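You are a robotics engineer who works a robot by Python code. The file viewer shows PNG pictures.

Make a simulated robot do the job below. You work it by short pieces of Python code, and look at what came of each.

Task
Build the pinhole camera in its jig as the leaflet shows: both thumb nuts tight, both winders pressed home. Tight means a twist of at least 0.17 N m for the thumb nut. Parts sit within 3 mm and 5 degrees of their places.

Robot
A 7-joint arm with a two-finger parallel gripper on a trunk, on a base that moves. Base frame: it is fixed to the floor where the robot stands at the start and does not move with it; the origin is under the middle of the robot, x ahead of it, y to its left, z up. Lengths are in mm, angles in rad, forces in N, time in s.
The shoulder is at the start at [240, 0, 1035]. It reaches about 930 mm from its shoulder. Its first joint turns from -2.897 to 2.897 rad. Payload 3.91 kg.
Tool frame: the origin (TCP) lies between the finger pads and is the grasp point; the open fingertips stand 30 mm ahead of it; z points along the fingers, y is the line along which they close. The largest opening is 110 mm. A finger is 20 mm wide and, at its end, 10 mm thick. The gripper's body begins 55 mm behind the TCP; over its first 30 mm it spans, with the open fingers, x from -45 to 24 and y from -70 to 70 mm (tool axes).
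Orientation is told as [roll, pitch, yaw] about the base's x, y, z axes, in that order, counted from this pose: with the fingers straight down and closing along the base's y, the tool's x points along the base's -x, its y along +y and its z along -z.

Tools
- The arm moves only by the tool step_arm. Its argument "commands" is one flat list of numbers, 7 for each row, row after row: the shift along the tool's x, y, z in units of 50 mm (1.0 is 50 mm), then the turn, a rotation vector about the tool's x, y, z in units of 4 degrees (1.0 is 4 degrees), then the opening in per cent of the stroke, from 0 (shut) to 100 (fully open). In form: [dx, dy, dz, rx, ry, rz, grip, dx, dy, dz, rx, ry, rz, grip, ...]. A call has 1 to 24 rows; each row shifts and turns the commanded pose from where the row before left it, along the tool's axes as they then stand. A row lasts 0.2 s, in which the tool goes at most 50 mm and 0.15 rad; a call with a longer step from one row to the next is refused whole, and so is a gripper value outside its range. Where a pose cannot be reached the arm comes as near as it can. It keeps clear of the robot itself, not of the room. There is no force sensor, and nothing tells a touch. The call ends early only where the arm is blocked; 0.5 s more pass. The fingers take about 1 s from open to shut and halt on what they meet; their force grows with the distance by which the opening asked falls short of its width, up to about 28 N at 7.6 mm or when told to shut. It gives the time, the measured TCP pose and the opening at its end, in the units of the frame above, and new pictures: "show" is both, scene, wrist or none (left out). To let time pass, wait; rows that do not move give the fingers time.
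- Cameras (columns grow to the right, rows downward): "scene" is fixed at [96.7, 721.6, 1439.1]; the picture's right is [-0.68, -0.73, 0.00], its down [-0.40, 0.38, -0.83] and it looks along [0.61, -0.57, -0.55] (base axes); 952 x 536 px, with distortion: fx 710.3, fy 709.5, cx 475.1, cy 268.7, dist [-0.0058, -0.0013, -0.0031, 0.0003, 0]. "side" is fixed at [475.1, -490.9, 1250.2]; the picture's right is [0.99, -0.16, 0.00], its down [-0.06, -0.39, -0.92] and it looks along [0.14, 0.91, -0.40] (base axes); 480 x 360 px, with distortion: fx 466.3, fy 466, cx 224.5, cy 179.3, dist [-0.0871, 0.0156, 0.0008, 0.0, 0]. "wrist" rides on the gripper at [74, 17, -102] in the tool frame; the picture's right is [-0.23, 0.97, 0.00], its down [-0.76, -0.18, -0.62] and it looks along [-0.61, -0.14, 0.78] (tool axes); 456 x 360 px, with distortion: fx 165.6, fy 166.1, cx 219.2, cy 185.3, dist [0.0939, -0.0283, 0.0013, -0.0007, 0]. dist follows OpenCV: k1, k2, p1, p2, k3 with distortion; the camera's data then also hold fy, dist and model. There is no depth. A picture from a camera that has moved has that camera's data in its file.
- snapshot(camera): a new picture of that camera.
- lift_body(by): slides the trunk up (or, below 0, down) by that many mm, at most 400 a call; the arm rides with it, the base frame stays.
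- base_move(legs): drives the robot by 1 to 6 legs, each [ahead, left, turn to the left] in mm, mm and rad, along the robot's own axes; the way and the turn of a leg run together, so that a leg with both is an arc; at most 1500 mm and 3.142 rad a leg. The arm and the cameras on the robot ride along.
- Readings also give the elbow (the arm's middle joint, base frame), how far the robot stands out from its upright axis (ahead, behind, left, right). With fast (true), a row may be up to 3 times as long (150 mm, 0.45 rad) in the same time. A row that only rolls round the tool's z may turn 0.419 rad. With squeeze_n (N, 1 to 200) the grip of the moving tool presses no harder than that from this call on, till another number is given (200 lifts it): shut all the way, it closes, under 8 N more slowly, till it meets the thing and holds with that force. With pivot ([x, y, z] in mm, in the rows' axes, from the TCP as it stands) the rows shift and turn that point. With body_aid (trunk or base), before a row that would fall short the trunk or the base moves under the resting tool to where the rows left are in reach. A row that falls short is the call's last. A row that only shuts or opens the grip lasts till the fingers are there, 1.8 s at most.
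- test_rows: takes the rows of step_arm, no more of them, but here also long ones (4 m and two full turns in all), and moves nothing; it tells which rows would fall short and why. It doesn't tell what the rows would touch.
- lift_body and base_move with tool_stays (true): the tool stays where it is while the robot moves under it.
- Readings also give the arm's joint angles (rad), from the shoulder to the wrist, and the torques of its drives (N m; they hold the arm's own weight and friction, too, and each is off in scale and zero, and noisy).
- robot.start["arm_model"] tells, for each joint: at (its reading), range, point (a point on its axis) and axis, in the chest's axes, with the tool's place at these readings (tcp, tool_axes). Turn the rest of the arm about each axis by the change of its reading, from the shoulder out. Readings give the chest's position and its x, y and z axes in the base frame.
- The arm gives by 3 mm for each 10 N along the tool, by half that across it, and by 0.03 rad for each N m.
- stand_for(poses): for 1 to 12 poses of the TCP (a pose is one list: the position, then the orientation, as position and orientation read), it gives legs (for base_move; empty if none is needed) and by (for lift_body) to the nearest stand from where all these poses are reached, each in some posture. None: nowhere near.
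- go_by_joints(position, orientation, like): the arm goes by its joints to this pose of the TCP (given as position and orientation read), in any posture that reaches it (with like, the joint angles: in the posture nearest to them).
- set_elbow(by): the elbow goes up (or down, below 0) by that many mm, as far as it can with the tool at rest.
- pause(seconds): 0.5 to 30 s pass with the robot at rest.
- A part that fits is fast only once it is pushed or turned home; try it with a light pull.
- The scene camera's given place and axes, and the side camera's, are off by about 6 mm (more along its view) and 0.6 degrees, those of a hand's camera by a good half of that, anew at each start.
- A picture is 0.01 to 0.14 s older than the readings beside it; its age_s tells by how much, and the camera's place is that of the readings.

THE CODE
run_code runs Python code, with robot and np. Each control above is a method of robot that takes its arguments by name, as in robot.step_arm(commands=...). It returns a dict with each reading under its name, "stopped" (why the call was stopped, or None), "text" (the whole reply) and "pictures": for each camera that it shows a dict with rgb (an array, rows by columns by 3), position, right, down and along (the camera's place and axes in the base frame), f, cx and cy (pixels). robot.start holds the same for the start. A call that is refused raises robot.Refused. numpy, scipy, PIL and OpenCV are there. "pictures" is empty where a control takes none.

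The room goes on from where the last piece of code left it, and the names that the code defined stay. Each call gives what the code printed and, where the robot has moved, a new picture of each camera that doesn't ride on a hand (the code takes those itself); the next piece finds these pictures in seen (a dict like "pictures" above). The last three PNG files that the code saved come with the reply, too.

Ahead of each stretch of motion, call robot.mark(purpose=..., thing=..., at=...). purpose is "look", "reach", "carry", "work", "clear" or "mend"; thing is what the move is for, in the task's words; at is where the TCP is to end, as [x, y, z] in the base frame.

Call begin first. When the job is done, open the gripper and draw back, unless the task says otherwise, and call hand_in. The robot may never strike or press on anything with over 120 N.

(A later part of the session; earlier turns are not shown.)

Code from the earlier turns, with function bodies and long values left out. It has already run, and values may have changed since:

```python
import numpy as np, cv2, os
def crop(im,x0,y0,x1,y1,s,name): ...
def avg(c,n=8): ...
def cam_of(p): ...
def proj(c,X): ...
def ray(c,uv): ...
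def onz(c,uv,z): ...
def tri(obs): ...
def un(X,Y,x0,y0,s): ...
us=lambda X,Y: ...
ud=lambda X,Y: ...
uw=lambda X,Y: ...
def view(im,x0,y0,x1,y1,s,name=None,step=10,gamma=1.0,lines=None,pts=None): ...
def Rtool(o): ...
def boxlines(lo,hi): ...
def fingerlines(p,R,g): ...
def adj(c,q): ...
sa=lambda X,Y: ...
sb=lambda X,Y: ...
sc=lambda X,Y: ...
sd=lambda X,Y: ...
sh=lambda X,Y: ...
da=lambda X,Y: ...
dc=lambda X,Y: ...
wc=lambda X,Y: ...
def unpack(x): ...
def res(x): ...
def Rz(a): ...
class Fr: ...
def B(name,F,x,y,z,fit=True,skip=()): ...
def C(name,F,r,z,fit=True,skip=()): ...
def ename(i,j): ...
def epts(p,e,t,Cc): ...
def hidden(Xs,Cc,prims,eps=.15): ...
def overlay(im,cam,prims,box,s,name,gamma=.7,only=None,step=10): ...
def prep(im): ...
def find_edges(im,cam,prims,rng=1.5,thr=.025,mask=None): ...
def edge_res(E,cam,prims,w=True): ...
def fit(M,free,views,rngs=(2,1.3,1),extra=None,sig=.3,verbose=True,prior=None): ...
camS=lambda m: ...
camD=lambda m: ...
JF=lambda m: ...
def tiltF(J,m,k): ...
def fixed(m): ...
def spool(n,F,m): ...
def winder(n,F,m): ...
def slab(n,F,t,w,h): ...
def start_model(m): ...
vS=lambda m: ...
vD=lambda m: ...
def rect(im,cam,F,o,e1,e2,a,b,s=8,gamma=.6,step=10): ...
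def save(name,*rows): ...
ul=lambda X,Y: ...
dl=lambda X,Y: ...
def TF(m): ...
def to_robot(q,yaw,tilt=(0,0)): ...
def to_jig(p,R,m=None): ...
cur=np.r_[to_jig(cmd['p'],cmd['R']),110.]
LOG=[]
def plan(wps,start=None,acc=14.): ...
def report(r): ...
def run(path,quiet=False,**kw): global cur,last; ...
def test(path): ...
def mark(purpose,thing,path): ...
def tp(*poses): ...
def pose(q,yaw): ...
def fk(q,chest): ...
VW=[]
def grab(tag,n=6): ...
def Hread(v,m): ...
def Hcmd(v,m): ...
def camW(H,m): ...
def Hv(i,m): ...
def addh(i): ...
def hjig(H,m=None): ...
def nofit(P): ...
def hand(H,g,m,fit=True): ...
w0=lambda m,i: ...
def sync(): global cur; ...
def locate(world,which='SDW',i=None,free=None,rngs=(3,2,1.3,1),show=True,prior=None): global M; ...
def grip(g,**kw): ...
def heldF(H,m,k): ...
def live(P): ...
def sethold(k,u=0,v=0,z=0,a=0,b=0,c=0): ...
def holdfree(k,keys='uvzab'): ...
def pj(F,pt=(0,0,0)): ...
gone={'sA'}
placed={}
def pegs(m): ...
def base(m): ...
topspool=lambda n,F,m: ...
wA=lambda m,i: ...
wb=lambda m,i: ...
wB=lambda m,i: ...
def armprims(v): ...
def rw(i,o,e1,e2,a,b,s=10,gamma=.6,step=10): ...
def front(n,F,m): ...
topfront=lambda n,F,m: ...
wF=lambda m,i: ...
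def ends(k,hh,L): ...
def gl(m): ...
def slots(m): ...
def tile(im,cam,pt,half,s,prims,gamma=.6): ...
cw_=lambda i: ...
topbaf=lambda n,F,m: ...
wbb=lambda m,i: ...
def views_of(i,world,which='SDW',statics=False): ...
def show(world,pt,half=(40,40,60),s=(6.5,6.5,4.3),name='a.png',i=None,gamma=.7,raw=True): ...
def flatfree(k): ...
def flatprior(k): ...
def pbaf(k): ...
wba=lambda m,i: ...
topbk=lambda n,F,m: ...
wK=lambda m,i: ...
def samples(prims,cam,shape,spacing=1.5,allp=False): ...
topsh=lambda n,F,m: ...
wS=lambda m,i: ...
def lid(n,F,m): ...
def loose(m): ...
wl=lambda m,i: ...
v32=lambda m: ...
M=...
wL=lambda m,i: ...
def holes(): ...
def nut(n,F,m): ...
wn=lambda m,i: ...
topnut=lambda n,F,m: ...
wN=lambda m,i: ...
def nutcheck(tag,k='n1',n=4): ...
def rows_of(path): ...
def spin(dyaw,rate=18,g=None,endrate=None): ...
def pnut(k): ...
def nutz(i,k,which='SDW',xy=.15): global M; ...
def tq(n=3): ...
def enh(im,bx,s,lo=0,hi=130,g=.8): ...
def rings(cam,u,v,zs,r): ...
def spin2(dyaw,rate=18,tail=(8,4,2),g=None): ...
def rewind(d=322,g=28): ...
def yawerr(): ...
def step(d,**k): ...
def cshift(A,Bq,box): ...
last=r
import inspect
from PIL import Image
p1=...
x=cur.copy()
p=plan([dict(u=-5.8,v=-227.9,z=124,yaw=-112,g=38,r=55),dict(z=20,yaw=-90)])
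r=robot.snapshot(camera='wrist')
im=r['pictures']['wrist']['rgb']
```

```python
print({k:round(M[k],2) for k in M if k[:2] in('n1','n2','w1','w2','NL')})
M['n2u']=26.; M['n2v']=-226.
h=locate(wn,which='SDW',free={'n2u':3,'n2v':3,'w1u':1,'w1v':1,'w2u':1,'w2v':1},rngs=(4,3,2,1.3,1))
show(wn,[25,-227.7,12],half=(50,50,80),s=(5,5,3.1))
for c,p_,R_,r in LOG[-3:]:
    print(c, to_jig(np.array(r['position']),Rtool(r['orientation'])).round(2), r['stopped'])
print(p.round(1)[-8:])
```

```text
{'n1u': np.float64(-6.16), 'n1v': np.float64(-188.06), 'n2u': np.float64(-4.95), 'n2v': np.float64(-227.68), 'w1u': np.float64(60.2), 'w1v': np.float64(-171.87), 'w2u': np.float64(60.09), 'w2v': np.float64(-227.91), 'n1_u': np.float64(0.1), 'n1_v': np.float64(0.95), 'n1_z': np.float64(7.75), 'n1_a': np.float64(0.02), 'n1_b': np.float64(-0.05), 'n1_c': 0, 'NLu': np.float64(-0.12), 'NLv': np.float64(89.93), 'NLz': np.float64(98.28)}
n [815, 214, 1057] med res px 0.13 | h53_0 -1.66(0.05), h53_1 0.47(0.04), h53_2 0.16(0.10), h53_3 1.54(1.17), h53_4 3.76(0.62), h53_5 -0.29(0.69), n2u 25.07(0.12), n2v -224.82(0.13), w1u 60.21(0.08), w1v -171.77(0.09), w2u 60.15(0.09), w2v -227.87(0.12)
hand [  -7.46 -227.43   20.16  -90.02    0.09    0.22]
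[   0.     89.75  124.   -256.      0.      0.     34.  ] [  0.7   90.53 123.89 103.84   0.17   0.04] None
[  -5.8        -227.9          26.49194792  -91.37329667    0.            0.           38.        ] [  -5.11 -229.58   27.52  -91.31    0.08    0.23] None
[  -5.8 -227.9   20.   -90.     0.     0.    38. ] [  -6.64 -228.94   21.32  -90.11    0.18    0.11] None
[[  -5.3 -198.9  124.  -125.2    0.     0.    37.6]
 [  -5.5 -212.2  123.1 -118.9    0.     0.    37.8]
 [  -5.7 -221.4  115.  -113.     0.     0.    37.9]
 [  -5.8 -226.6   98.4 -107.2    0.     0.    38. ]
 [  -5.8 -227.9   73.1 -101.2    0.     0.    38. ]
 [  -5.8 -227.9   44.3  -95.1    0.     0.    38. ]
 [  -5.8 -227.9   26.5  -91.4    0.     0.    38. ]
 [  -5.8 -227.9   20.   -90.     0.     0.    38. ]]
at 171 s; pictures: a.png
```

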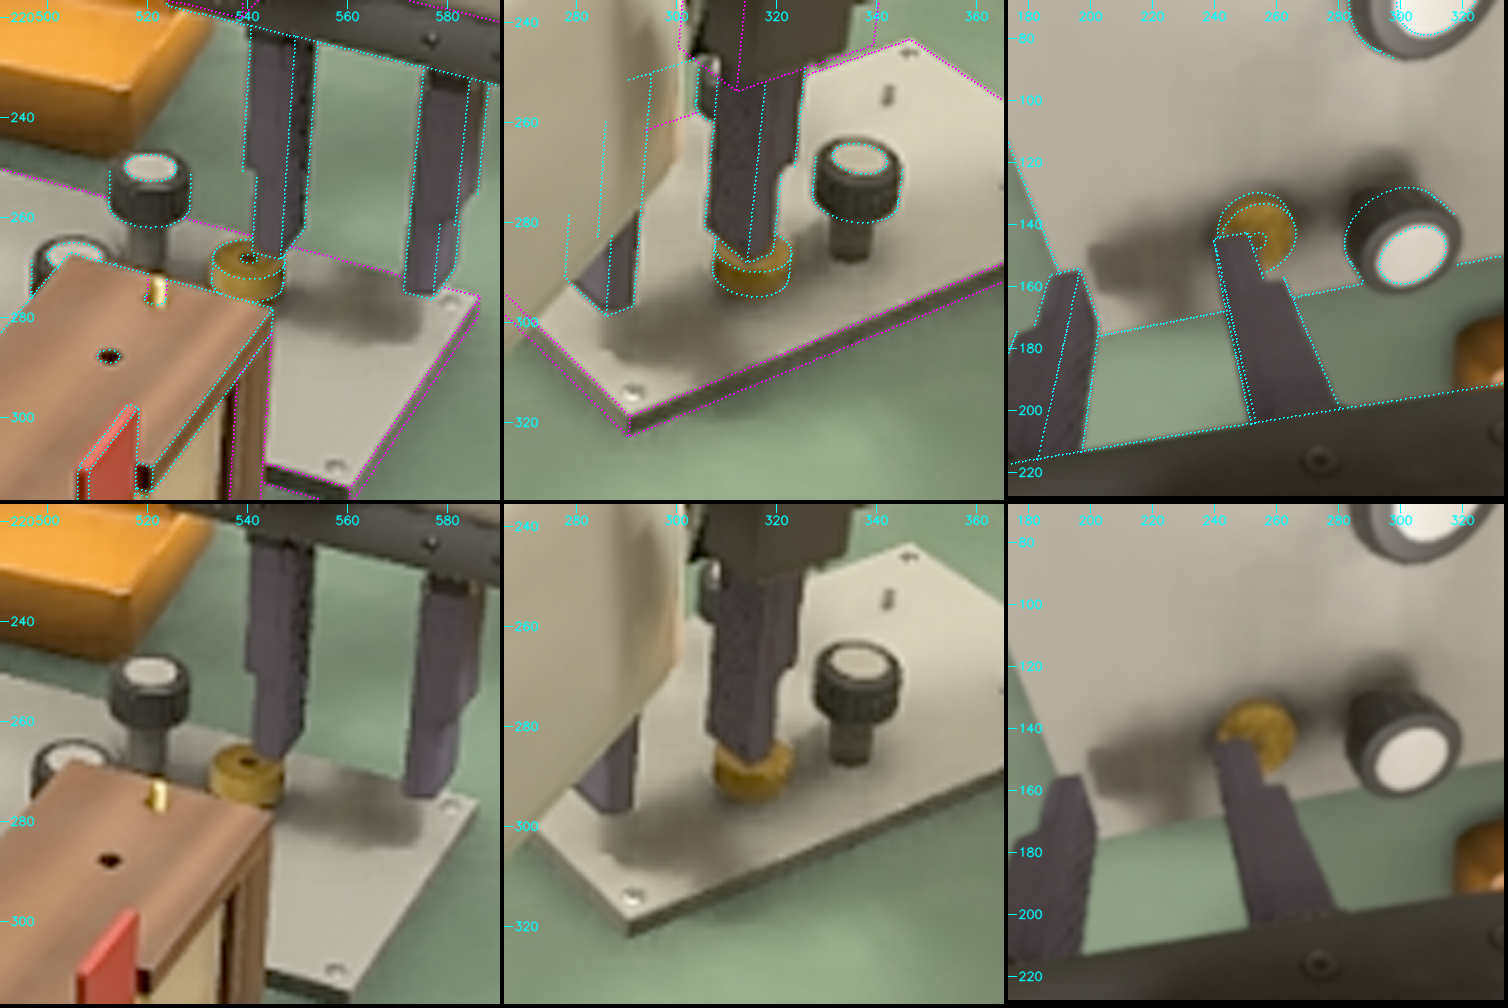

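```python
p=plan([dict(u=25.6,v=-225.0,z=22,yaw=-4,g=36,r=8),dict(z=17,yaw=0,s=20)])
print(len(p)); mark('reach','second thumb nut',p); run(p)
v=grab('n2 hover2',4)
h=locate(wn,which='SDW',free={'n2u':2,'n2v':2},rngs=(4,3,2,1.3,1))
show(wn,[25,-225,12],half=(50,50,80),s=(5,5,3.1))
```

```text
16
t 174.3 read [  27.11 -225.74   17.95    0.19    0.24    0.06] err [ 1.51 -0.74  0.95  0.19  0.24  0.06] gap 35.7 stop None
  q [0.92, 1.604, -1.475, 1.979, -1.497, 1.644, -2.429] tq [-0.73, 10.75, 9.25, -0.1, -0.04, 0.07, 0.08] elbow [486.3, -264.1, 1051.0] chest 1033.9
n [743, 272, 1511] med res px 0.16 | h54_0 -0.20(0.04), h54_1 0.19(0.05), h54_2 0.61(0.10), h54_3 0.38(0.74), h54_4 6.72(0.75), h54_5 -1.76(0.45), n2u 24.90(0.13), n2v -225.05(0.13)
hand [  25.4  -224.81   17.61   -0.1     0.02    0.39]
at 174 s; pictures: scene, side, a.png
```

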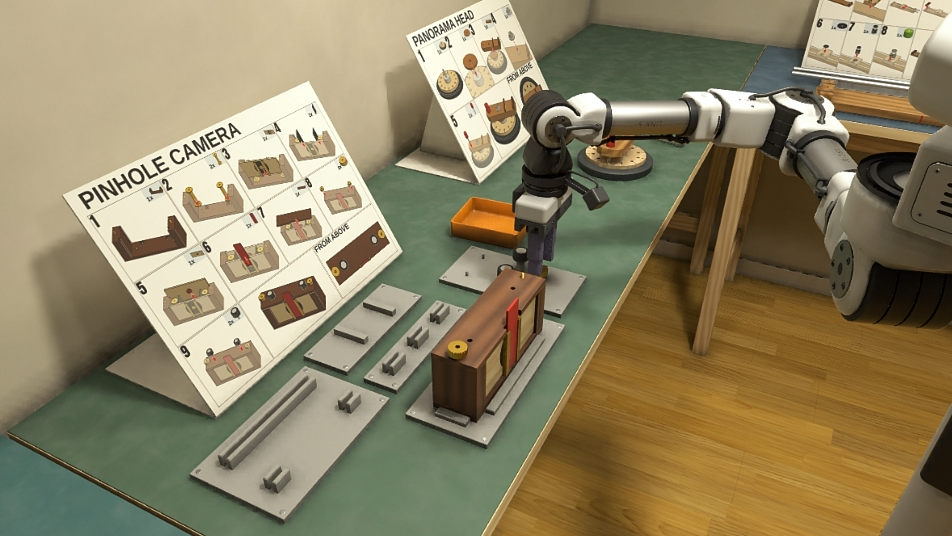

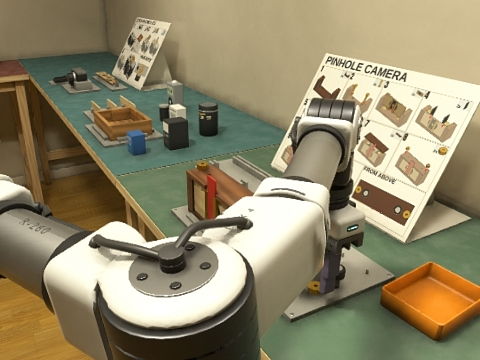

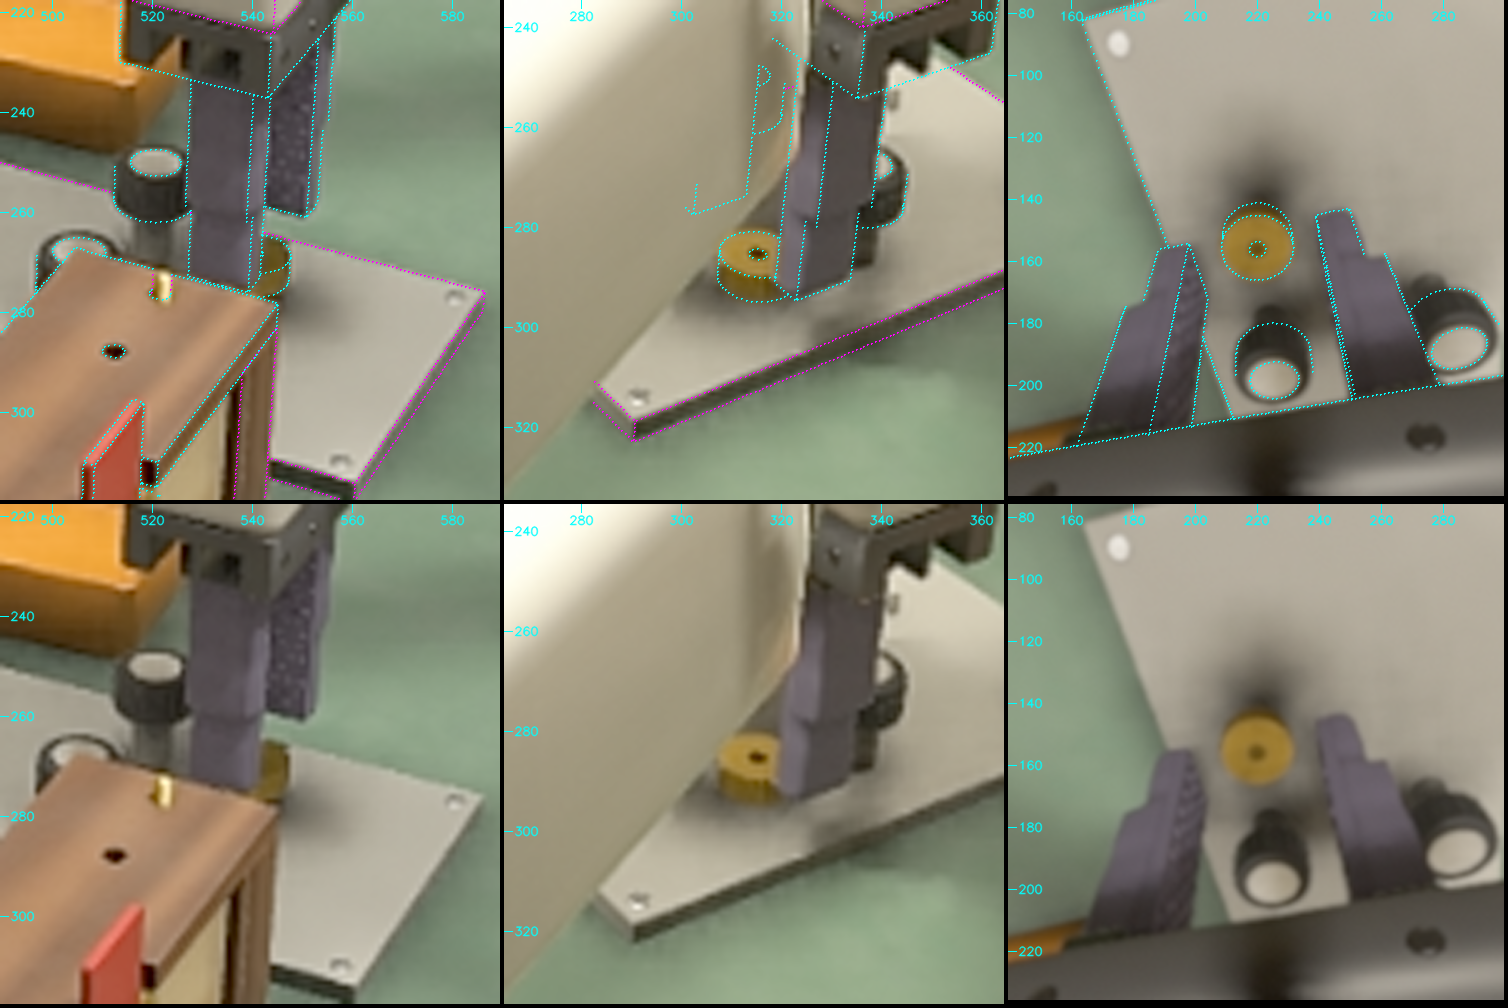

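```python
p=plan([dict(u=25.2,v=-225.1,z=4.4,g=32,s=12)]); y=p[-1].copy(); y[6]=0; p=np.vstack([p,y])
mark('reach','second thumb nut',p); run(p,squeeze_n=20)
v=grab('n2 held',4)
h=locate(wn,which='SDW',free={'n2u':1,'n2v':1},rngs=(3,2,1.3,1))
print(M['n2u'],M['n2v'])
show(wn,[25,-225,12],half=(50,50,60),s=(5,5,4.1))
```

```text
t 175.8 read [  25.66 -223.61    6.65    0.19    0.24    0.06] err [0.46 1.49 2.25 0.19 0.24 0.06] gap 21.0 stop None
  q [0.922, 1.59, -1.497, 1.984, -1.518, 1.628, -2.426] tq [-0.1, 10.94, 9.34, -0.38, -0.06, 0.15, 0.07] elbow [487.4, -264.1, 1043.1] chest 1033.9
n [727, 242, 1416] med res px 0.16 | h55_0 -0.19(0.04), h55_1 1.38(0.04), h55_2 1.14(0.10), h55_3 0.16(0.84), h55_4 7.83(0.83), h55_5 -2.18(0.49), n2u 25.02(0.15), n2v -223.80(0.16)
hand [  25.01 -223.72    5.54   -0.12    0.01    0.45]
25.023747266922925 -223.80380340247513
at 176 s; pictures: scene, side, a.png
```

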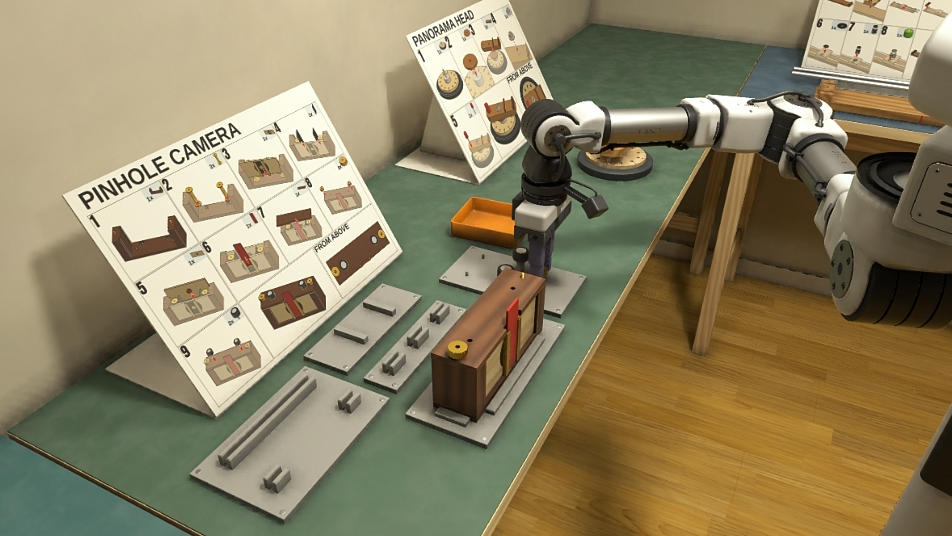

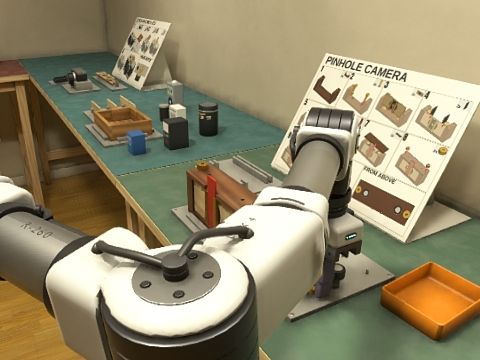

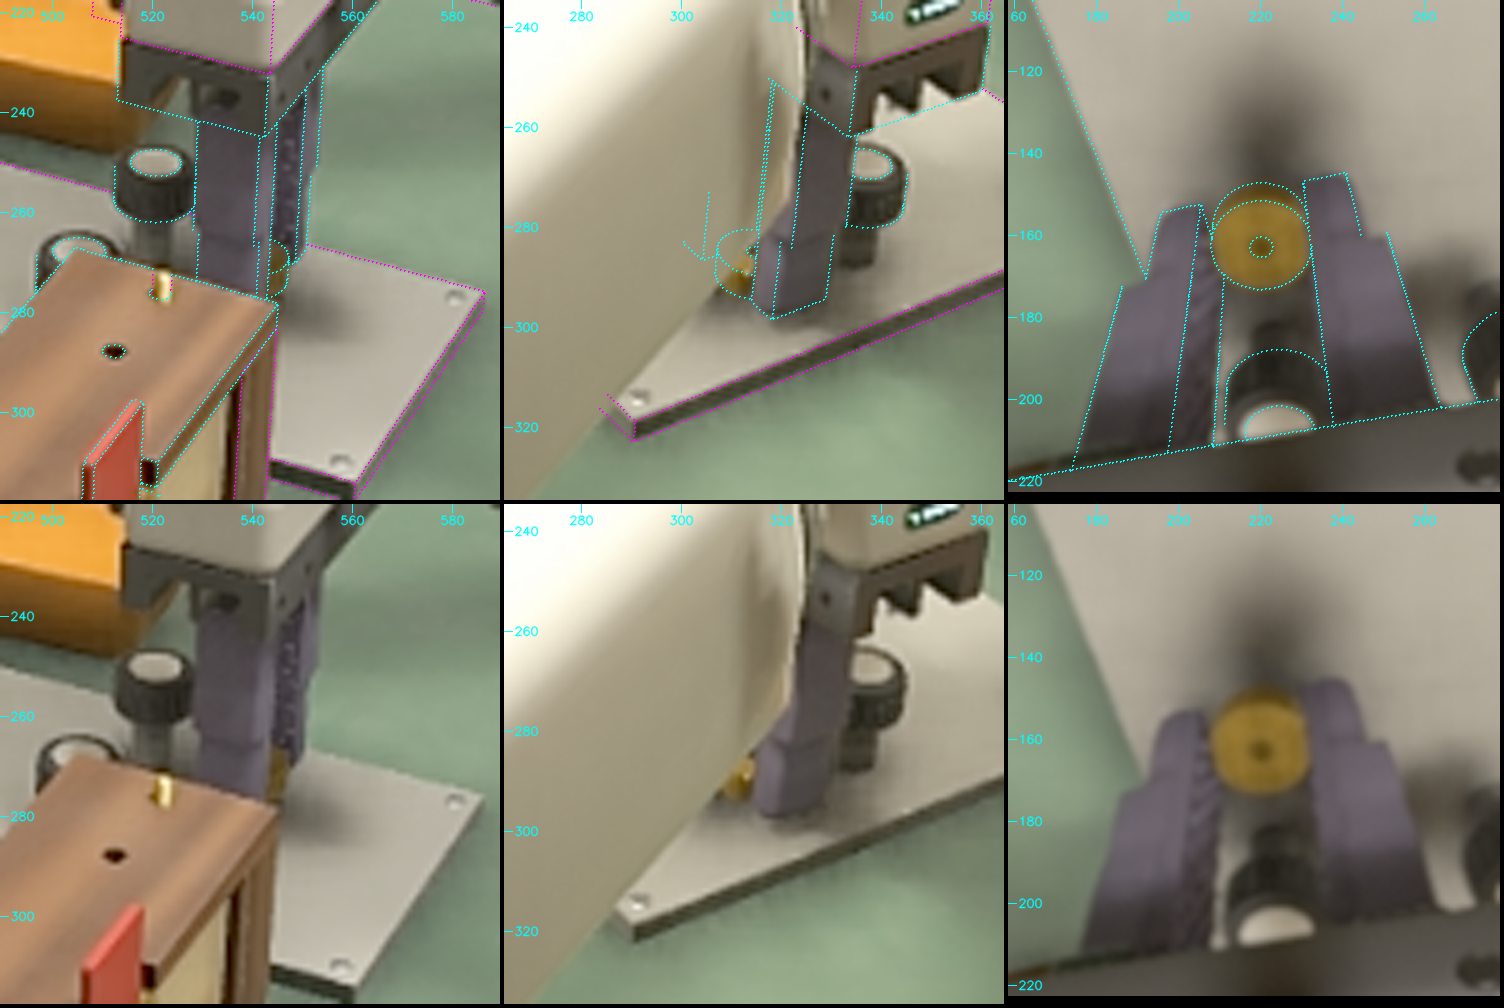

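```python
gone.add('n2'); sethold('n2',0,0,6.6)
p=plan([dict(z=116,yaw=12,r=45),dict(u=0.2,v=-90.4,z=114,yaw=36,r=9),dict(z=103,yaw=37,s=10)])
print(len(p)); mark('carry','second thumb nut',p); run(p)
print(last["joints allow a turn about the tool's z of"])
h,nt=nutcheck('n2 over stud','n2')
w=lambda m,i:base(m)+live(topnut('n2',heldF(Hv(i,m),m,'n2'),m))
show(w,[0,-90,100],half=(40,40,50),s=(6,6,4.8))
```

```text
11
t 178.5 read [  0.07 -90.08 102.75  36.97   0.23   0.03] err [-0.13  0.32 -0.25 -0.03  0.23  0.03] gap 21.0 stop None
  q [0.688, 1.759, -1.323, 2.066, -1.283, 1.693, -2.714] tq [-0.78, 9.92, 8.5, -1.86, -0.13, 0.07, 0.16] elbow [535.3, -195.9, 1108.2] chest 1034.0
[5.76, -0.349]
n [678, 1964] med res px 0.14 | h56_0 -0.16(0.05), h56_1 0.74(0.09), h56_2 0.64(0.10), h56_3 0.40(0.61), h56_4 3.32(0.53), h56_5 -0.21(0.36), n2_u 0.12(0.13), n2_v 0.17(0.20), n2_z 6.95(0.37)
hand [  0.04 -89.66 103.64  36.99   0.02   0.19]
nut top [ -0.14 -89.67 110.59]
at 178 s; pictures: scene, side, a.png
```

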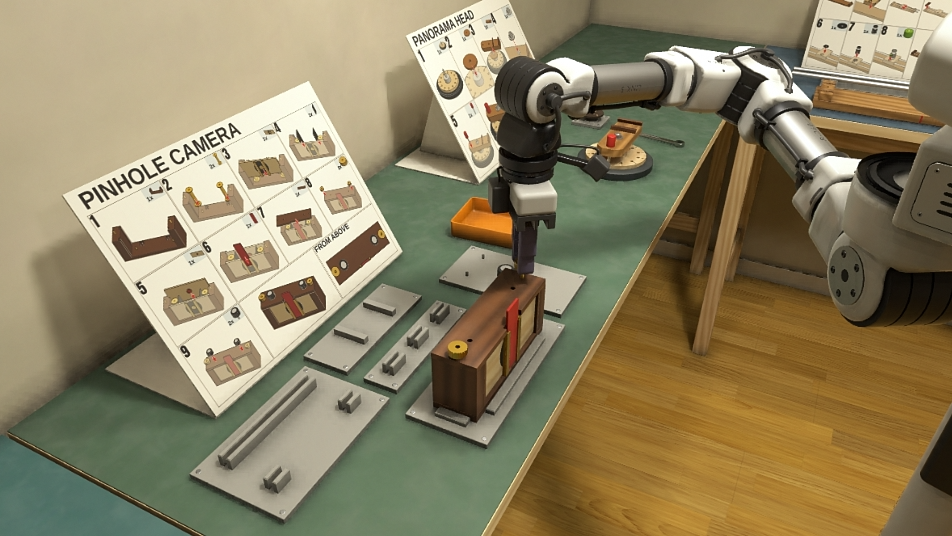

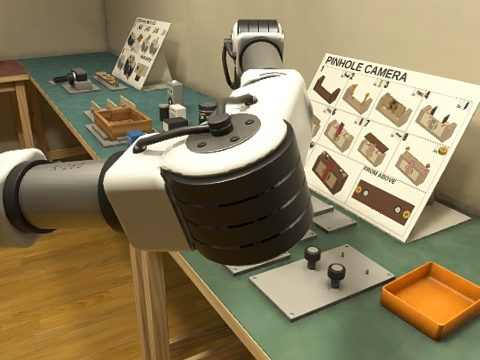

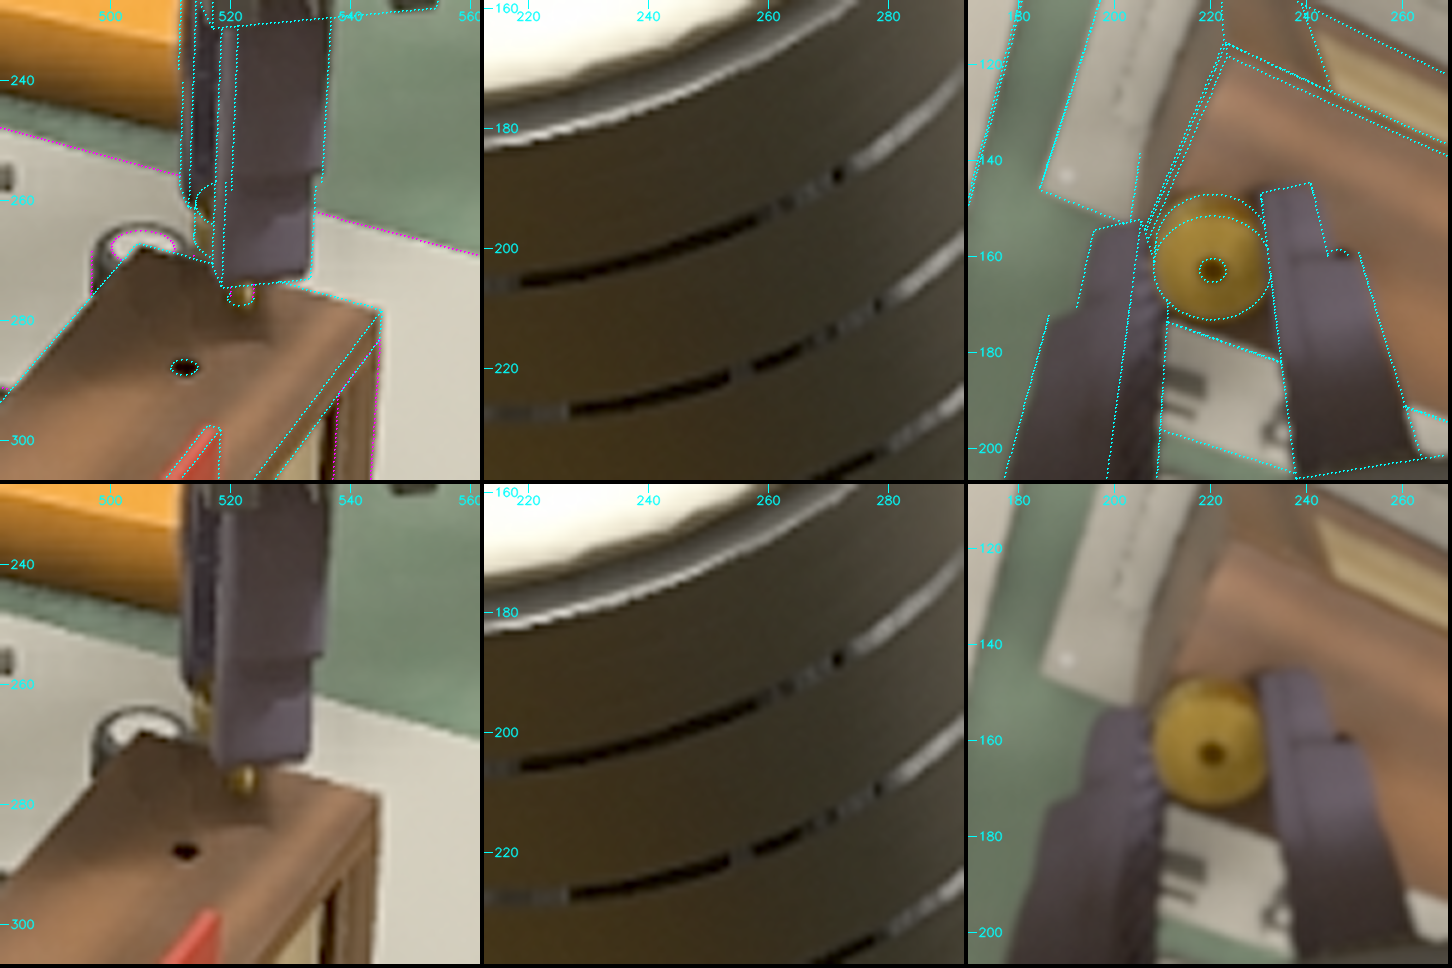

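```python
p=plan([dict(u=0.3,v=-90.7,z=92.0,s=4)])
print(len(p)); mark('carry','second thumb nut',p); run(p)
h,nt=nutcheck('n2 on stud','n2')
show(w,[0,-90,100],half=(40,40,50),s=(6,6,4.8))
```

```text
3
t 179.2 read [  1.55 -91.34  94.76  36.86   0.07   0.06] err [ 1.25 -0.64  2.76 -0.14  0.07  0.06] gap 21.0 stop None
  q [0.688, 1.749, -1.34, 2.073, -1.3, 1.682, -2.712] tq [-0.3, 8.65, 5.85, -1.16, -0.03, 0.0, 0.12] elbow [529.9, -196.9, 1107.9] chest 1034.1
n [657, 1950] med res px 0.14 | h57_0 -0.41(0.04), h57_1 1.33(0.08), h57_2 2.63(0.10), h57_3 -1.10(0.58), h57_4 4.51(0.54), h57_5 -0.63(0.34), n2_u 0.15(0.13), n2_v 0.50(0.22), n2_z 7.47(0.39)
hand [ -0.11 -89.37  94.63  36.96  -0.06   0.26]
nut top [ -0.57 -89.54 102.11]
at 179 s; pictures: scene, side, a.png
```

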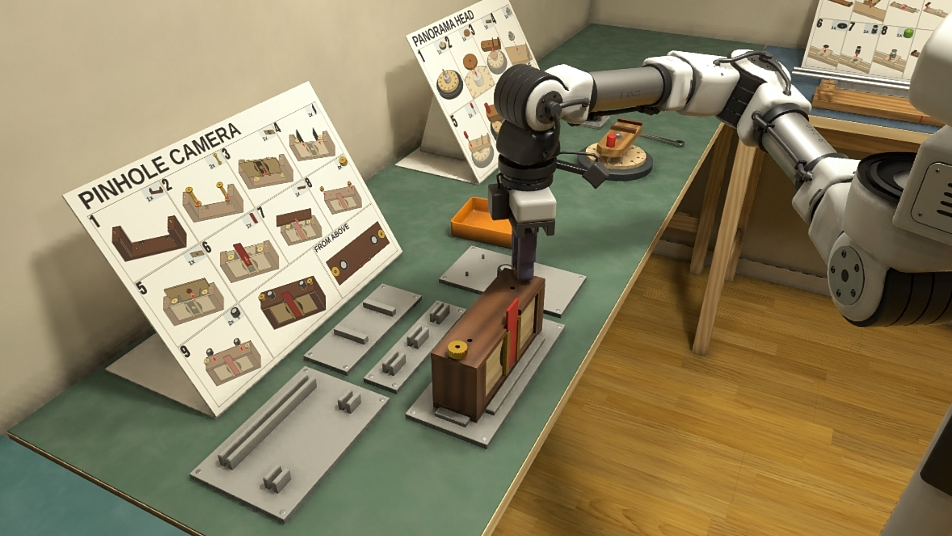

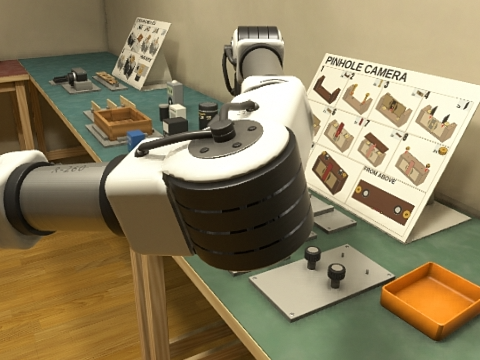

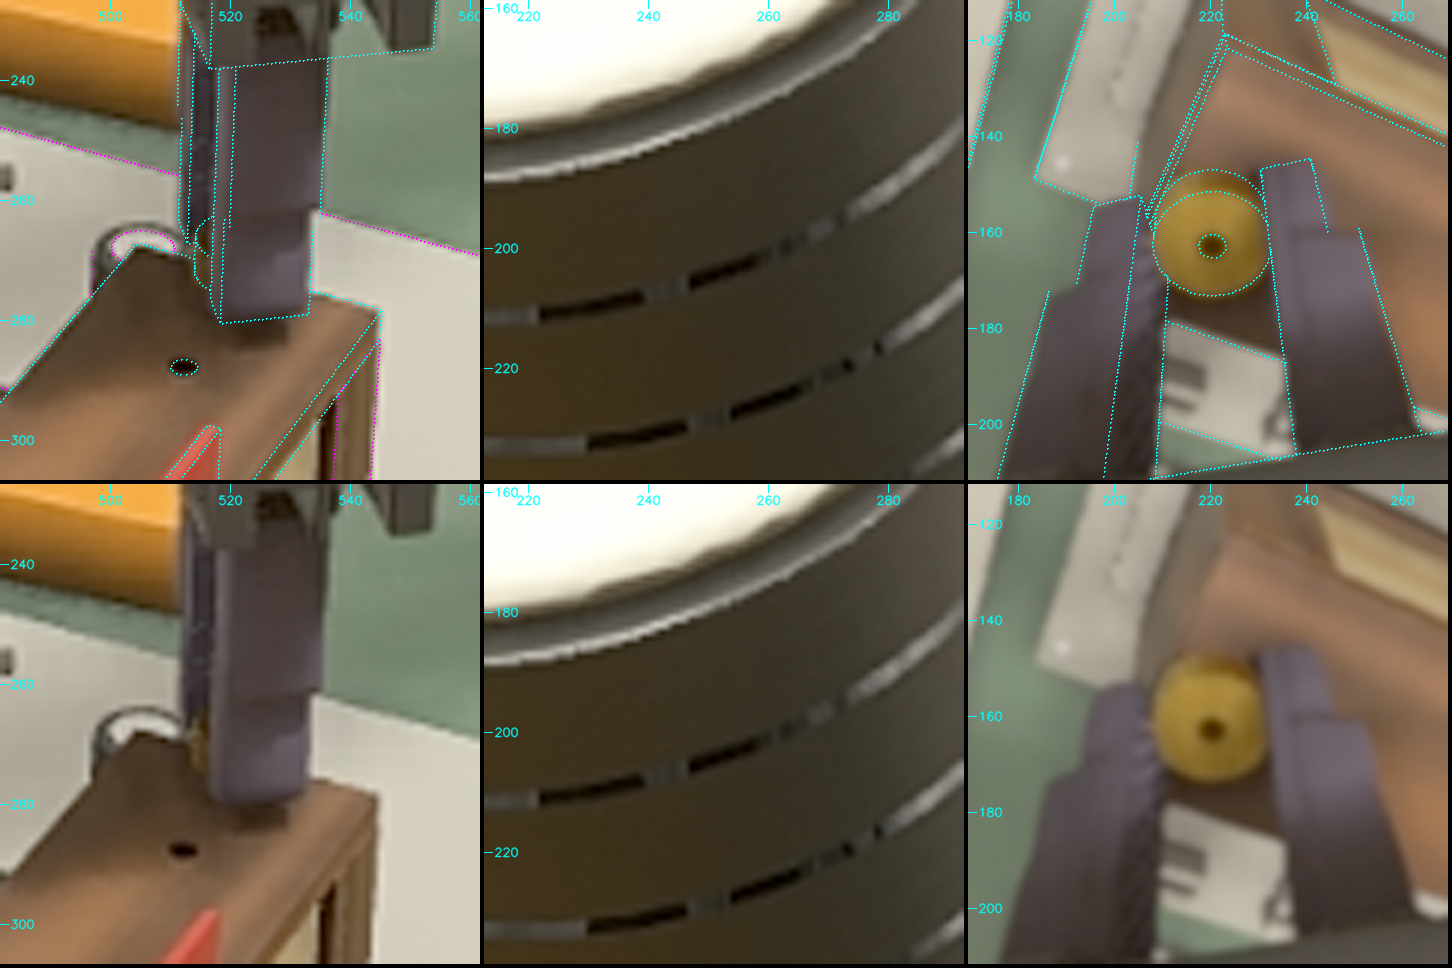

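```python
p=spin(-323,rate=18); p[:,1]+=np.linspace(0,.3,len(p))
mark('work','right thumb nut',p); run(p)
print(last["joints allow a turn about the tool's z of"])
h,nt=nutcheck('n2 s1','n2')
show(w,[0,-90,100],half=(40,40,50),s=(6,6,4.8))
```

```text
t 183.4 read [  1.4  -92.11  94.85  73.76   0.04  -0.18] err [ 1.1  -1.71  2.85 -0.24  0.04 -0.18] gap 21.0 stop None
  q [0.73, 1.963, -1.464, 2.079, -1.176, 1.468, 2.859] tq [-0.33, 9.29, 7.3, -3.75, 0.13, 0.08, 0.19] elbow [509.6, -194.4, 1181.2] chest 1036.3
[0.175, -5.934]
n [731, 1501] med res px 0.15 | h58_0 0.06(0.05), h58_1 0.40(0.07), h58_2 1.30(0.11), h58_3 -1.30(0.64), h58_4 -4.61(0.52), h58_5 -4.72(0.43), n2_u -0.02(0.11), n2_v 0.28(0.13), n2_z 7.43(0.20)
hand [  0.36 -90.    93.3   73.73  -0.08  -0.26]
nut top [  0.27 -90.26 100.73]
at 183 s; pictures: scene, side, a.png
```

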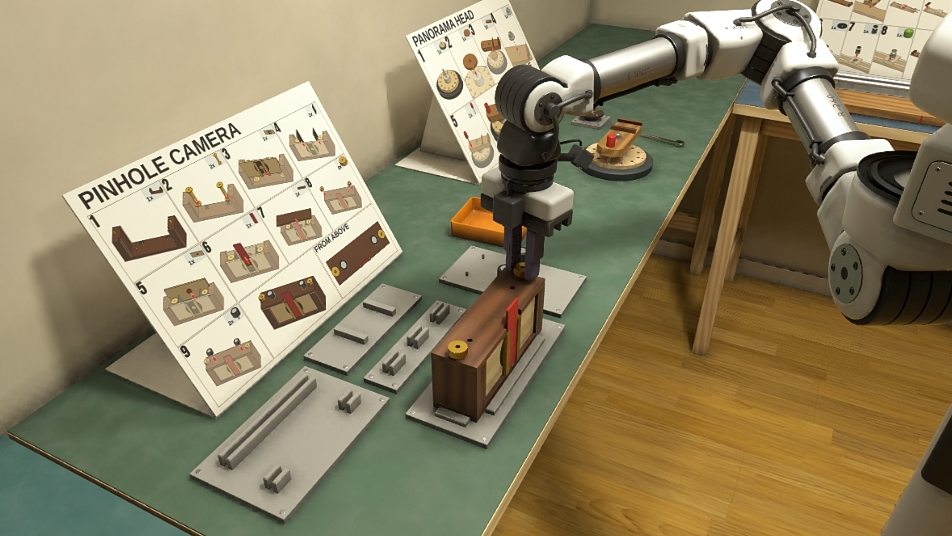

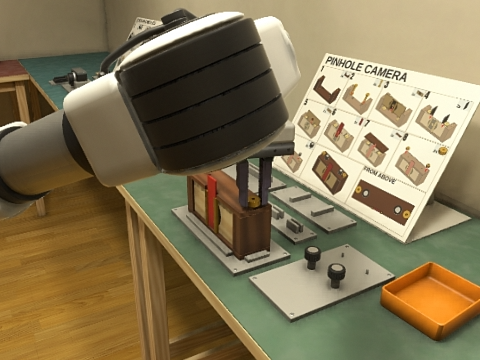

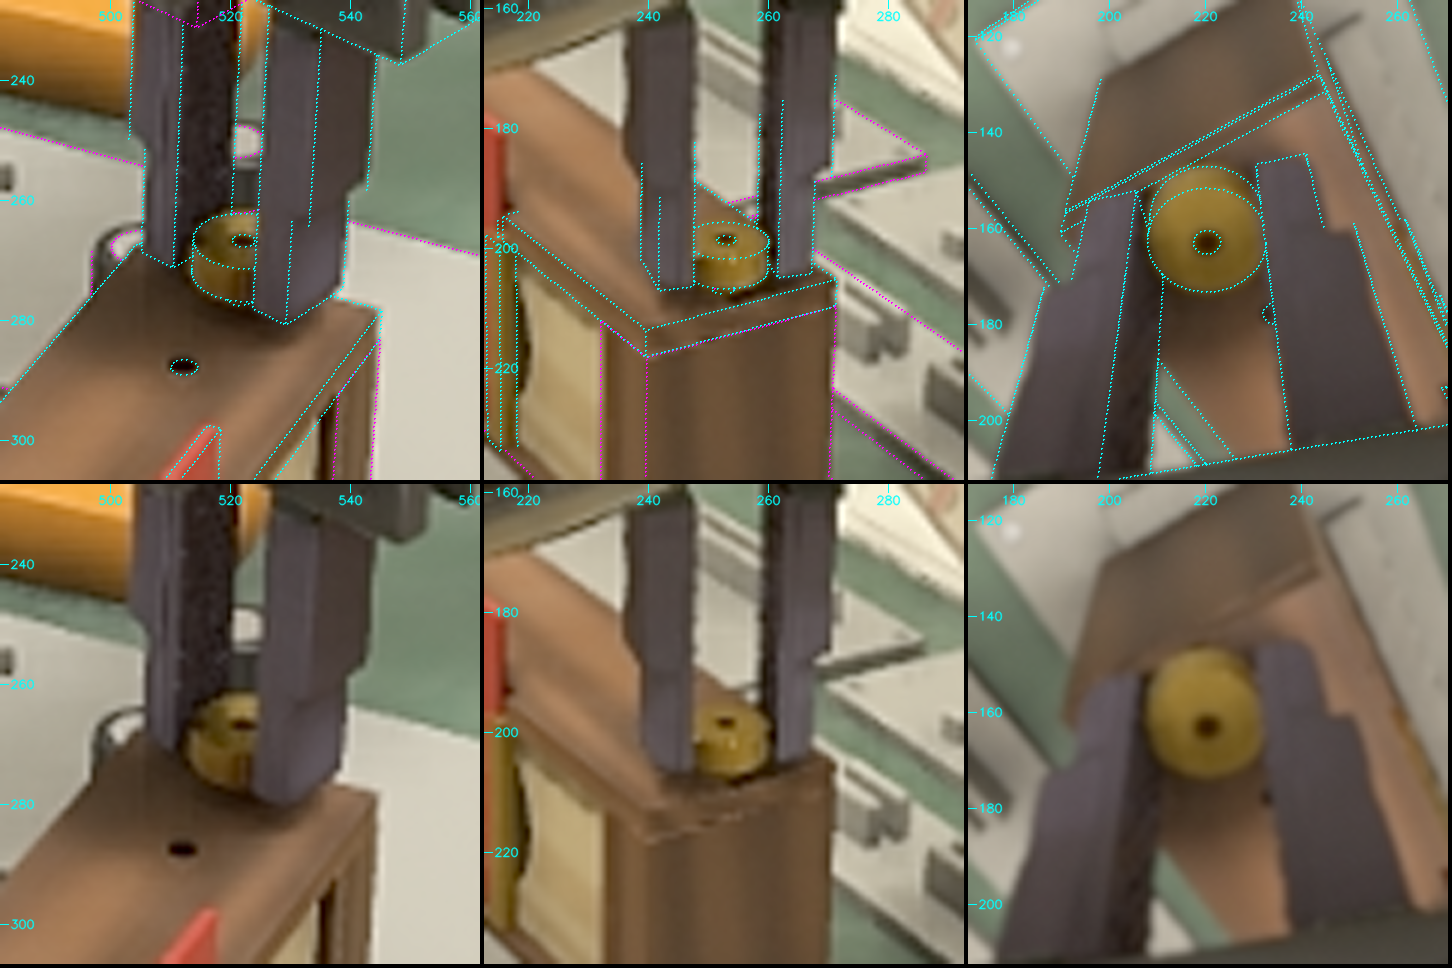

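```python
def stroke(d=322,z=None,rate=20,**kw):
    p=rewind(d); 
    if z is not None: p[1:-1,2]=np.linspace(cur[2],z,len(p)-2); p[-1,2]=z
    mark('work','right thumb nut',p); run(p,quiet=True,**kw)
    if last['stopped']: return
    q=spin(-d,rate=rate); run(q,quiet=True)
    print('t %.1f yaw %.0f lag %.2f tq7 %.2f gap %.1f q7 %.2f'%(last['clock'],cur[3],yawerr(),last['joint torques'][6],last['finger_gap'],last['joint angles'][6]),last['stopped'] or '')
stroke(z=91.0)
if not last['stopped']: stroke()
M.update(NRu=0,NRv=-90,NRz=99.3); placed['NR']=pnut('NR')
v=grab('n2 s3',4); print(nutz(len(VW)-1,'NR'))
show(wb,[0,-90,100],half=(40,40,50),s=(6,6,4.8))
```

```text
t 192.2 yaw -286 lag -0.13 tq7 0.00 gap 20.6 q7 2.87 
t 201.8 yaw -286 lag -0.07 tq7 0.01 gap 19.9 q7 2.85 
n [714, 320, 1457] med res px 0.18 | h59_0 0.49(0.04), h59_1 1.09(0.06), h59_2 -1.35(0.11), h59_3 -3.23(0.60), h59_4 -4.87(0.51), h59_5 2.71(0.43), NRu 0.19(0.11), NRv -90.09(0.11), NRz 99.42(0.17)
hand [  0.79 -89.31  89.65  74.16  -0.18  -0.28]
99.42109828322671
at 202 s; pictures: scene, side, a.png
```

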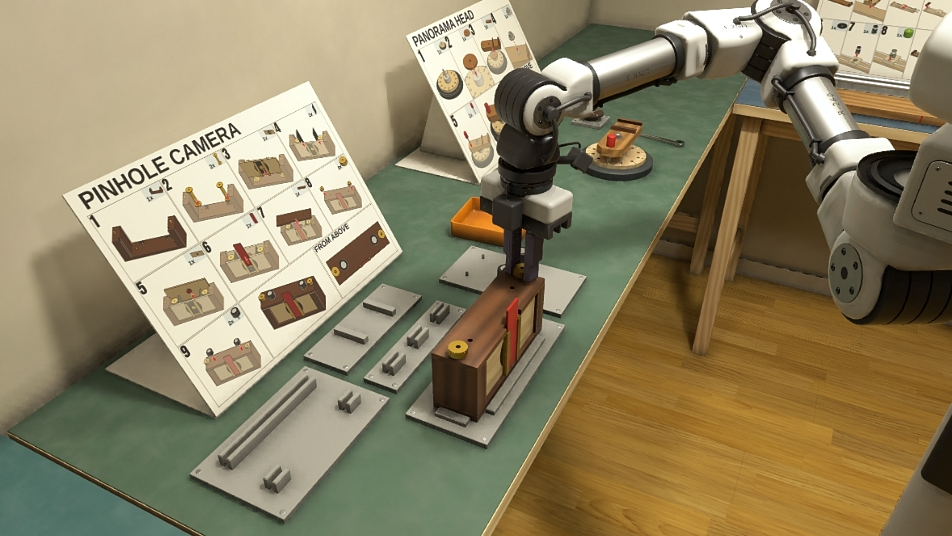

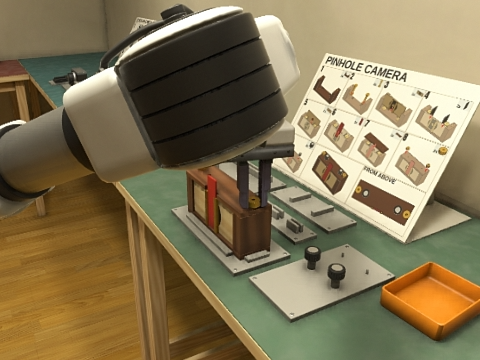

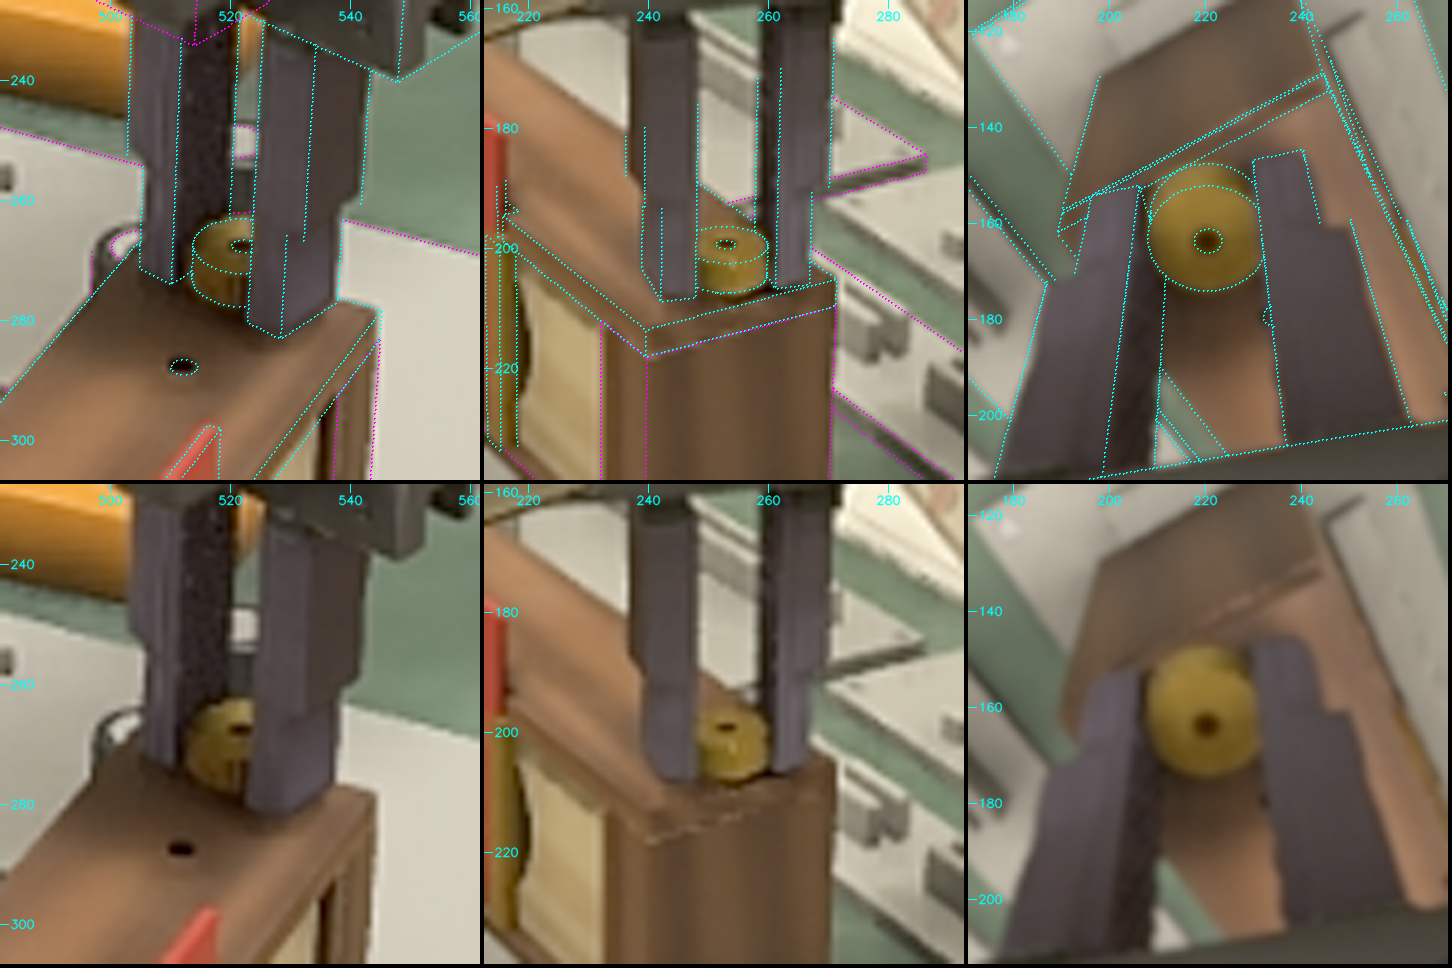

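```python
stroke(squeeze_n=200)
v=grab('n2 s4',4); M['NRz']=98.7; print(nutz(len(VW)-1,'NR'))
if last['joint torques'][6]<.25 and not last['stopped']:
    p=rewind(322); mark('work','right thumb nut',p); run(p,quiet=True)
    step(-200,rate=20,tail=(10,5))
```

```text
t 210.6 yaw -286 lag 0.16 tq7 -0.04 gap 19.7 q7 2.85 
n [722, 238, 1465] med res px 0.20 | h60_0 0.45(0.04), h60_1 0.24(0.07), h60_2 -1.00(0.11), h60_3 -3.62(0.64), h60_4 -1.85(0.52), h60_5 1.38(0.43), NRu 0.23(0.11), NRv -90.05(0.10), NRz 99.12(0.17)
hand [  0.75 -90.16  90.    74.08  -0.21  -0.11]
99.12434802194976
yaw -164 lag 0.27 tq7 0.22 gap 19.4
at 218 s; pictures: scene, side
```

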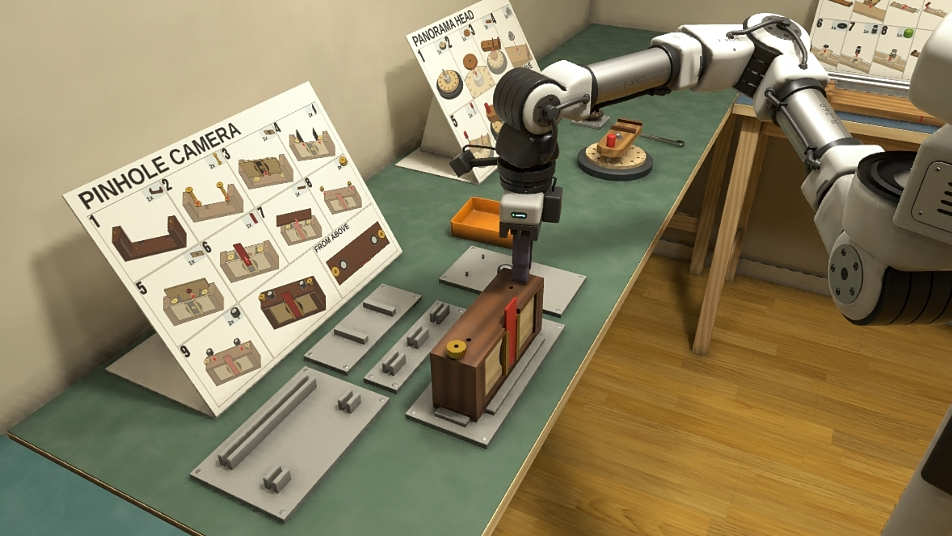

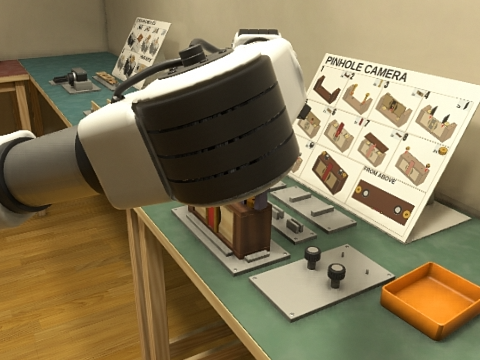

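```python
v=grab('n2 s5a',4)
report(last)
h=locate(wb,which='SW')
show(wb,[0,0,50],half=(95,60,100),s=(4,4,2.5),raw=False)
import cv2
A=VW[-2]['S'];B=VW[-1]['S']
def sh(A,B,b):
    a=cv2.cvtColor(A[b[1]:b[3],b[0]:b[2]].astype(np.float32),cv2.COLOR_RGB2GRAY);c=cv2.cvtColor(B[b[1]:b[3],b[0]:b[2]].astype(np.float32),cv2.COLOR_RGB2GRAY)
    W=np.eye(2,3,dtype=np.float32); cv2.findTransformECC(a,c,W,cv2.MOTION_TRANSLATION); return W[:,2].round(2)
for nm,b in dict(leftnut=(444,336,472,362),shutter=(500,296,525,330),bottomleft=(428,395,492,425),plate=(400,420,500,450),rightbottom=(530,320,565,345)).items():
    print(nm,[sh(VW[53]['S'],VW[j]['S'],b) for j in range(56,len(VW))])
```

```text
t 218.1 read [   0.96  -91.33   91.95 -163.73    0.13    0.15] err [ 0.66 -0.93  0.95  0.27  0.13  0.15] gap 19.4 stop None
  q [0.717, 1.897, -1.436, 2.073, -1.215, 1.527, 0.74] tq [0.93, 9.43, 8.73, -4.06, -0.26, 0.09, 0.22] elbow [519.3, -193.6, 1156.7] chest 1035.6
n [488, 2260] med res px 0.16 | h61_0 -0.78(0.05), h61_1 0.04(0.08), h61_2 -1.24(0.07), h61_3 6.45(0.53), h61_4 -13.53(0.64), h61_5 7.52(0.27)
hand [  -0.48  -90.36   89.76 -163.57    0.37   -0.77]
leftnut [array([-0.07,  0.02], dtype=float32), array([-0.15, -0.01], dtype=float32), array([ 0.02, -0.19], dtype=float32), array([ 0.35, -0.05], dtype=float32), array([ 0.01, -0.32], dtype=float32), array([-1.39, -0.63], dtype=float32)]
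shutter [array([-0.37, -0.01], dtype=float32), array([-0.56, -0.07], dtype=float32), array([-0.56, -0.4 ], dtype=float32), array([-0.53, -0.45], dtype=float32), array([-0.67, -0.95], dtype=float32), array([-1.87, -1.31], dtype=float32)]
bottomleft [array([ 0.01, -0.01], dtype=float32), array([ 0.04, -0.02], dtype=float32), array([ 0.12, -0.09], dtype=float32), array([ 0.25, -0.04], dtype=float32), array([ 0.13, -0.11], dtype=float32), array([-0.21, -0.13], dtype=float32)]
plate [array([0.02, 0.02], dtype=float32), array([0.03, 0.01], dtype=float32), array([0.03, 0.02], dtype=float32), array([0.08, 0.01], dtype=float32), array([0.02, 0.  ], dtype=float32), array([-0.03, -0.01], dtype=float32)]
rightbottom [array([ 0.13, -0.39], dtype=float32), array([-0.17, -0.3 ], dtype=float32), array([-0.3 , -0.31], dtype=float32), array([-0.4, -0.3], dtype=float32), array([-0.39, -0.35], dtype=float32), array([-0.51, -0.08], dtype=float32)]
at 218 s; pictures: a.png
```

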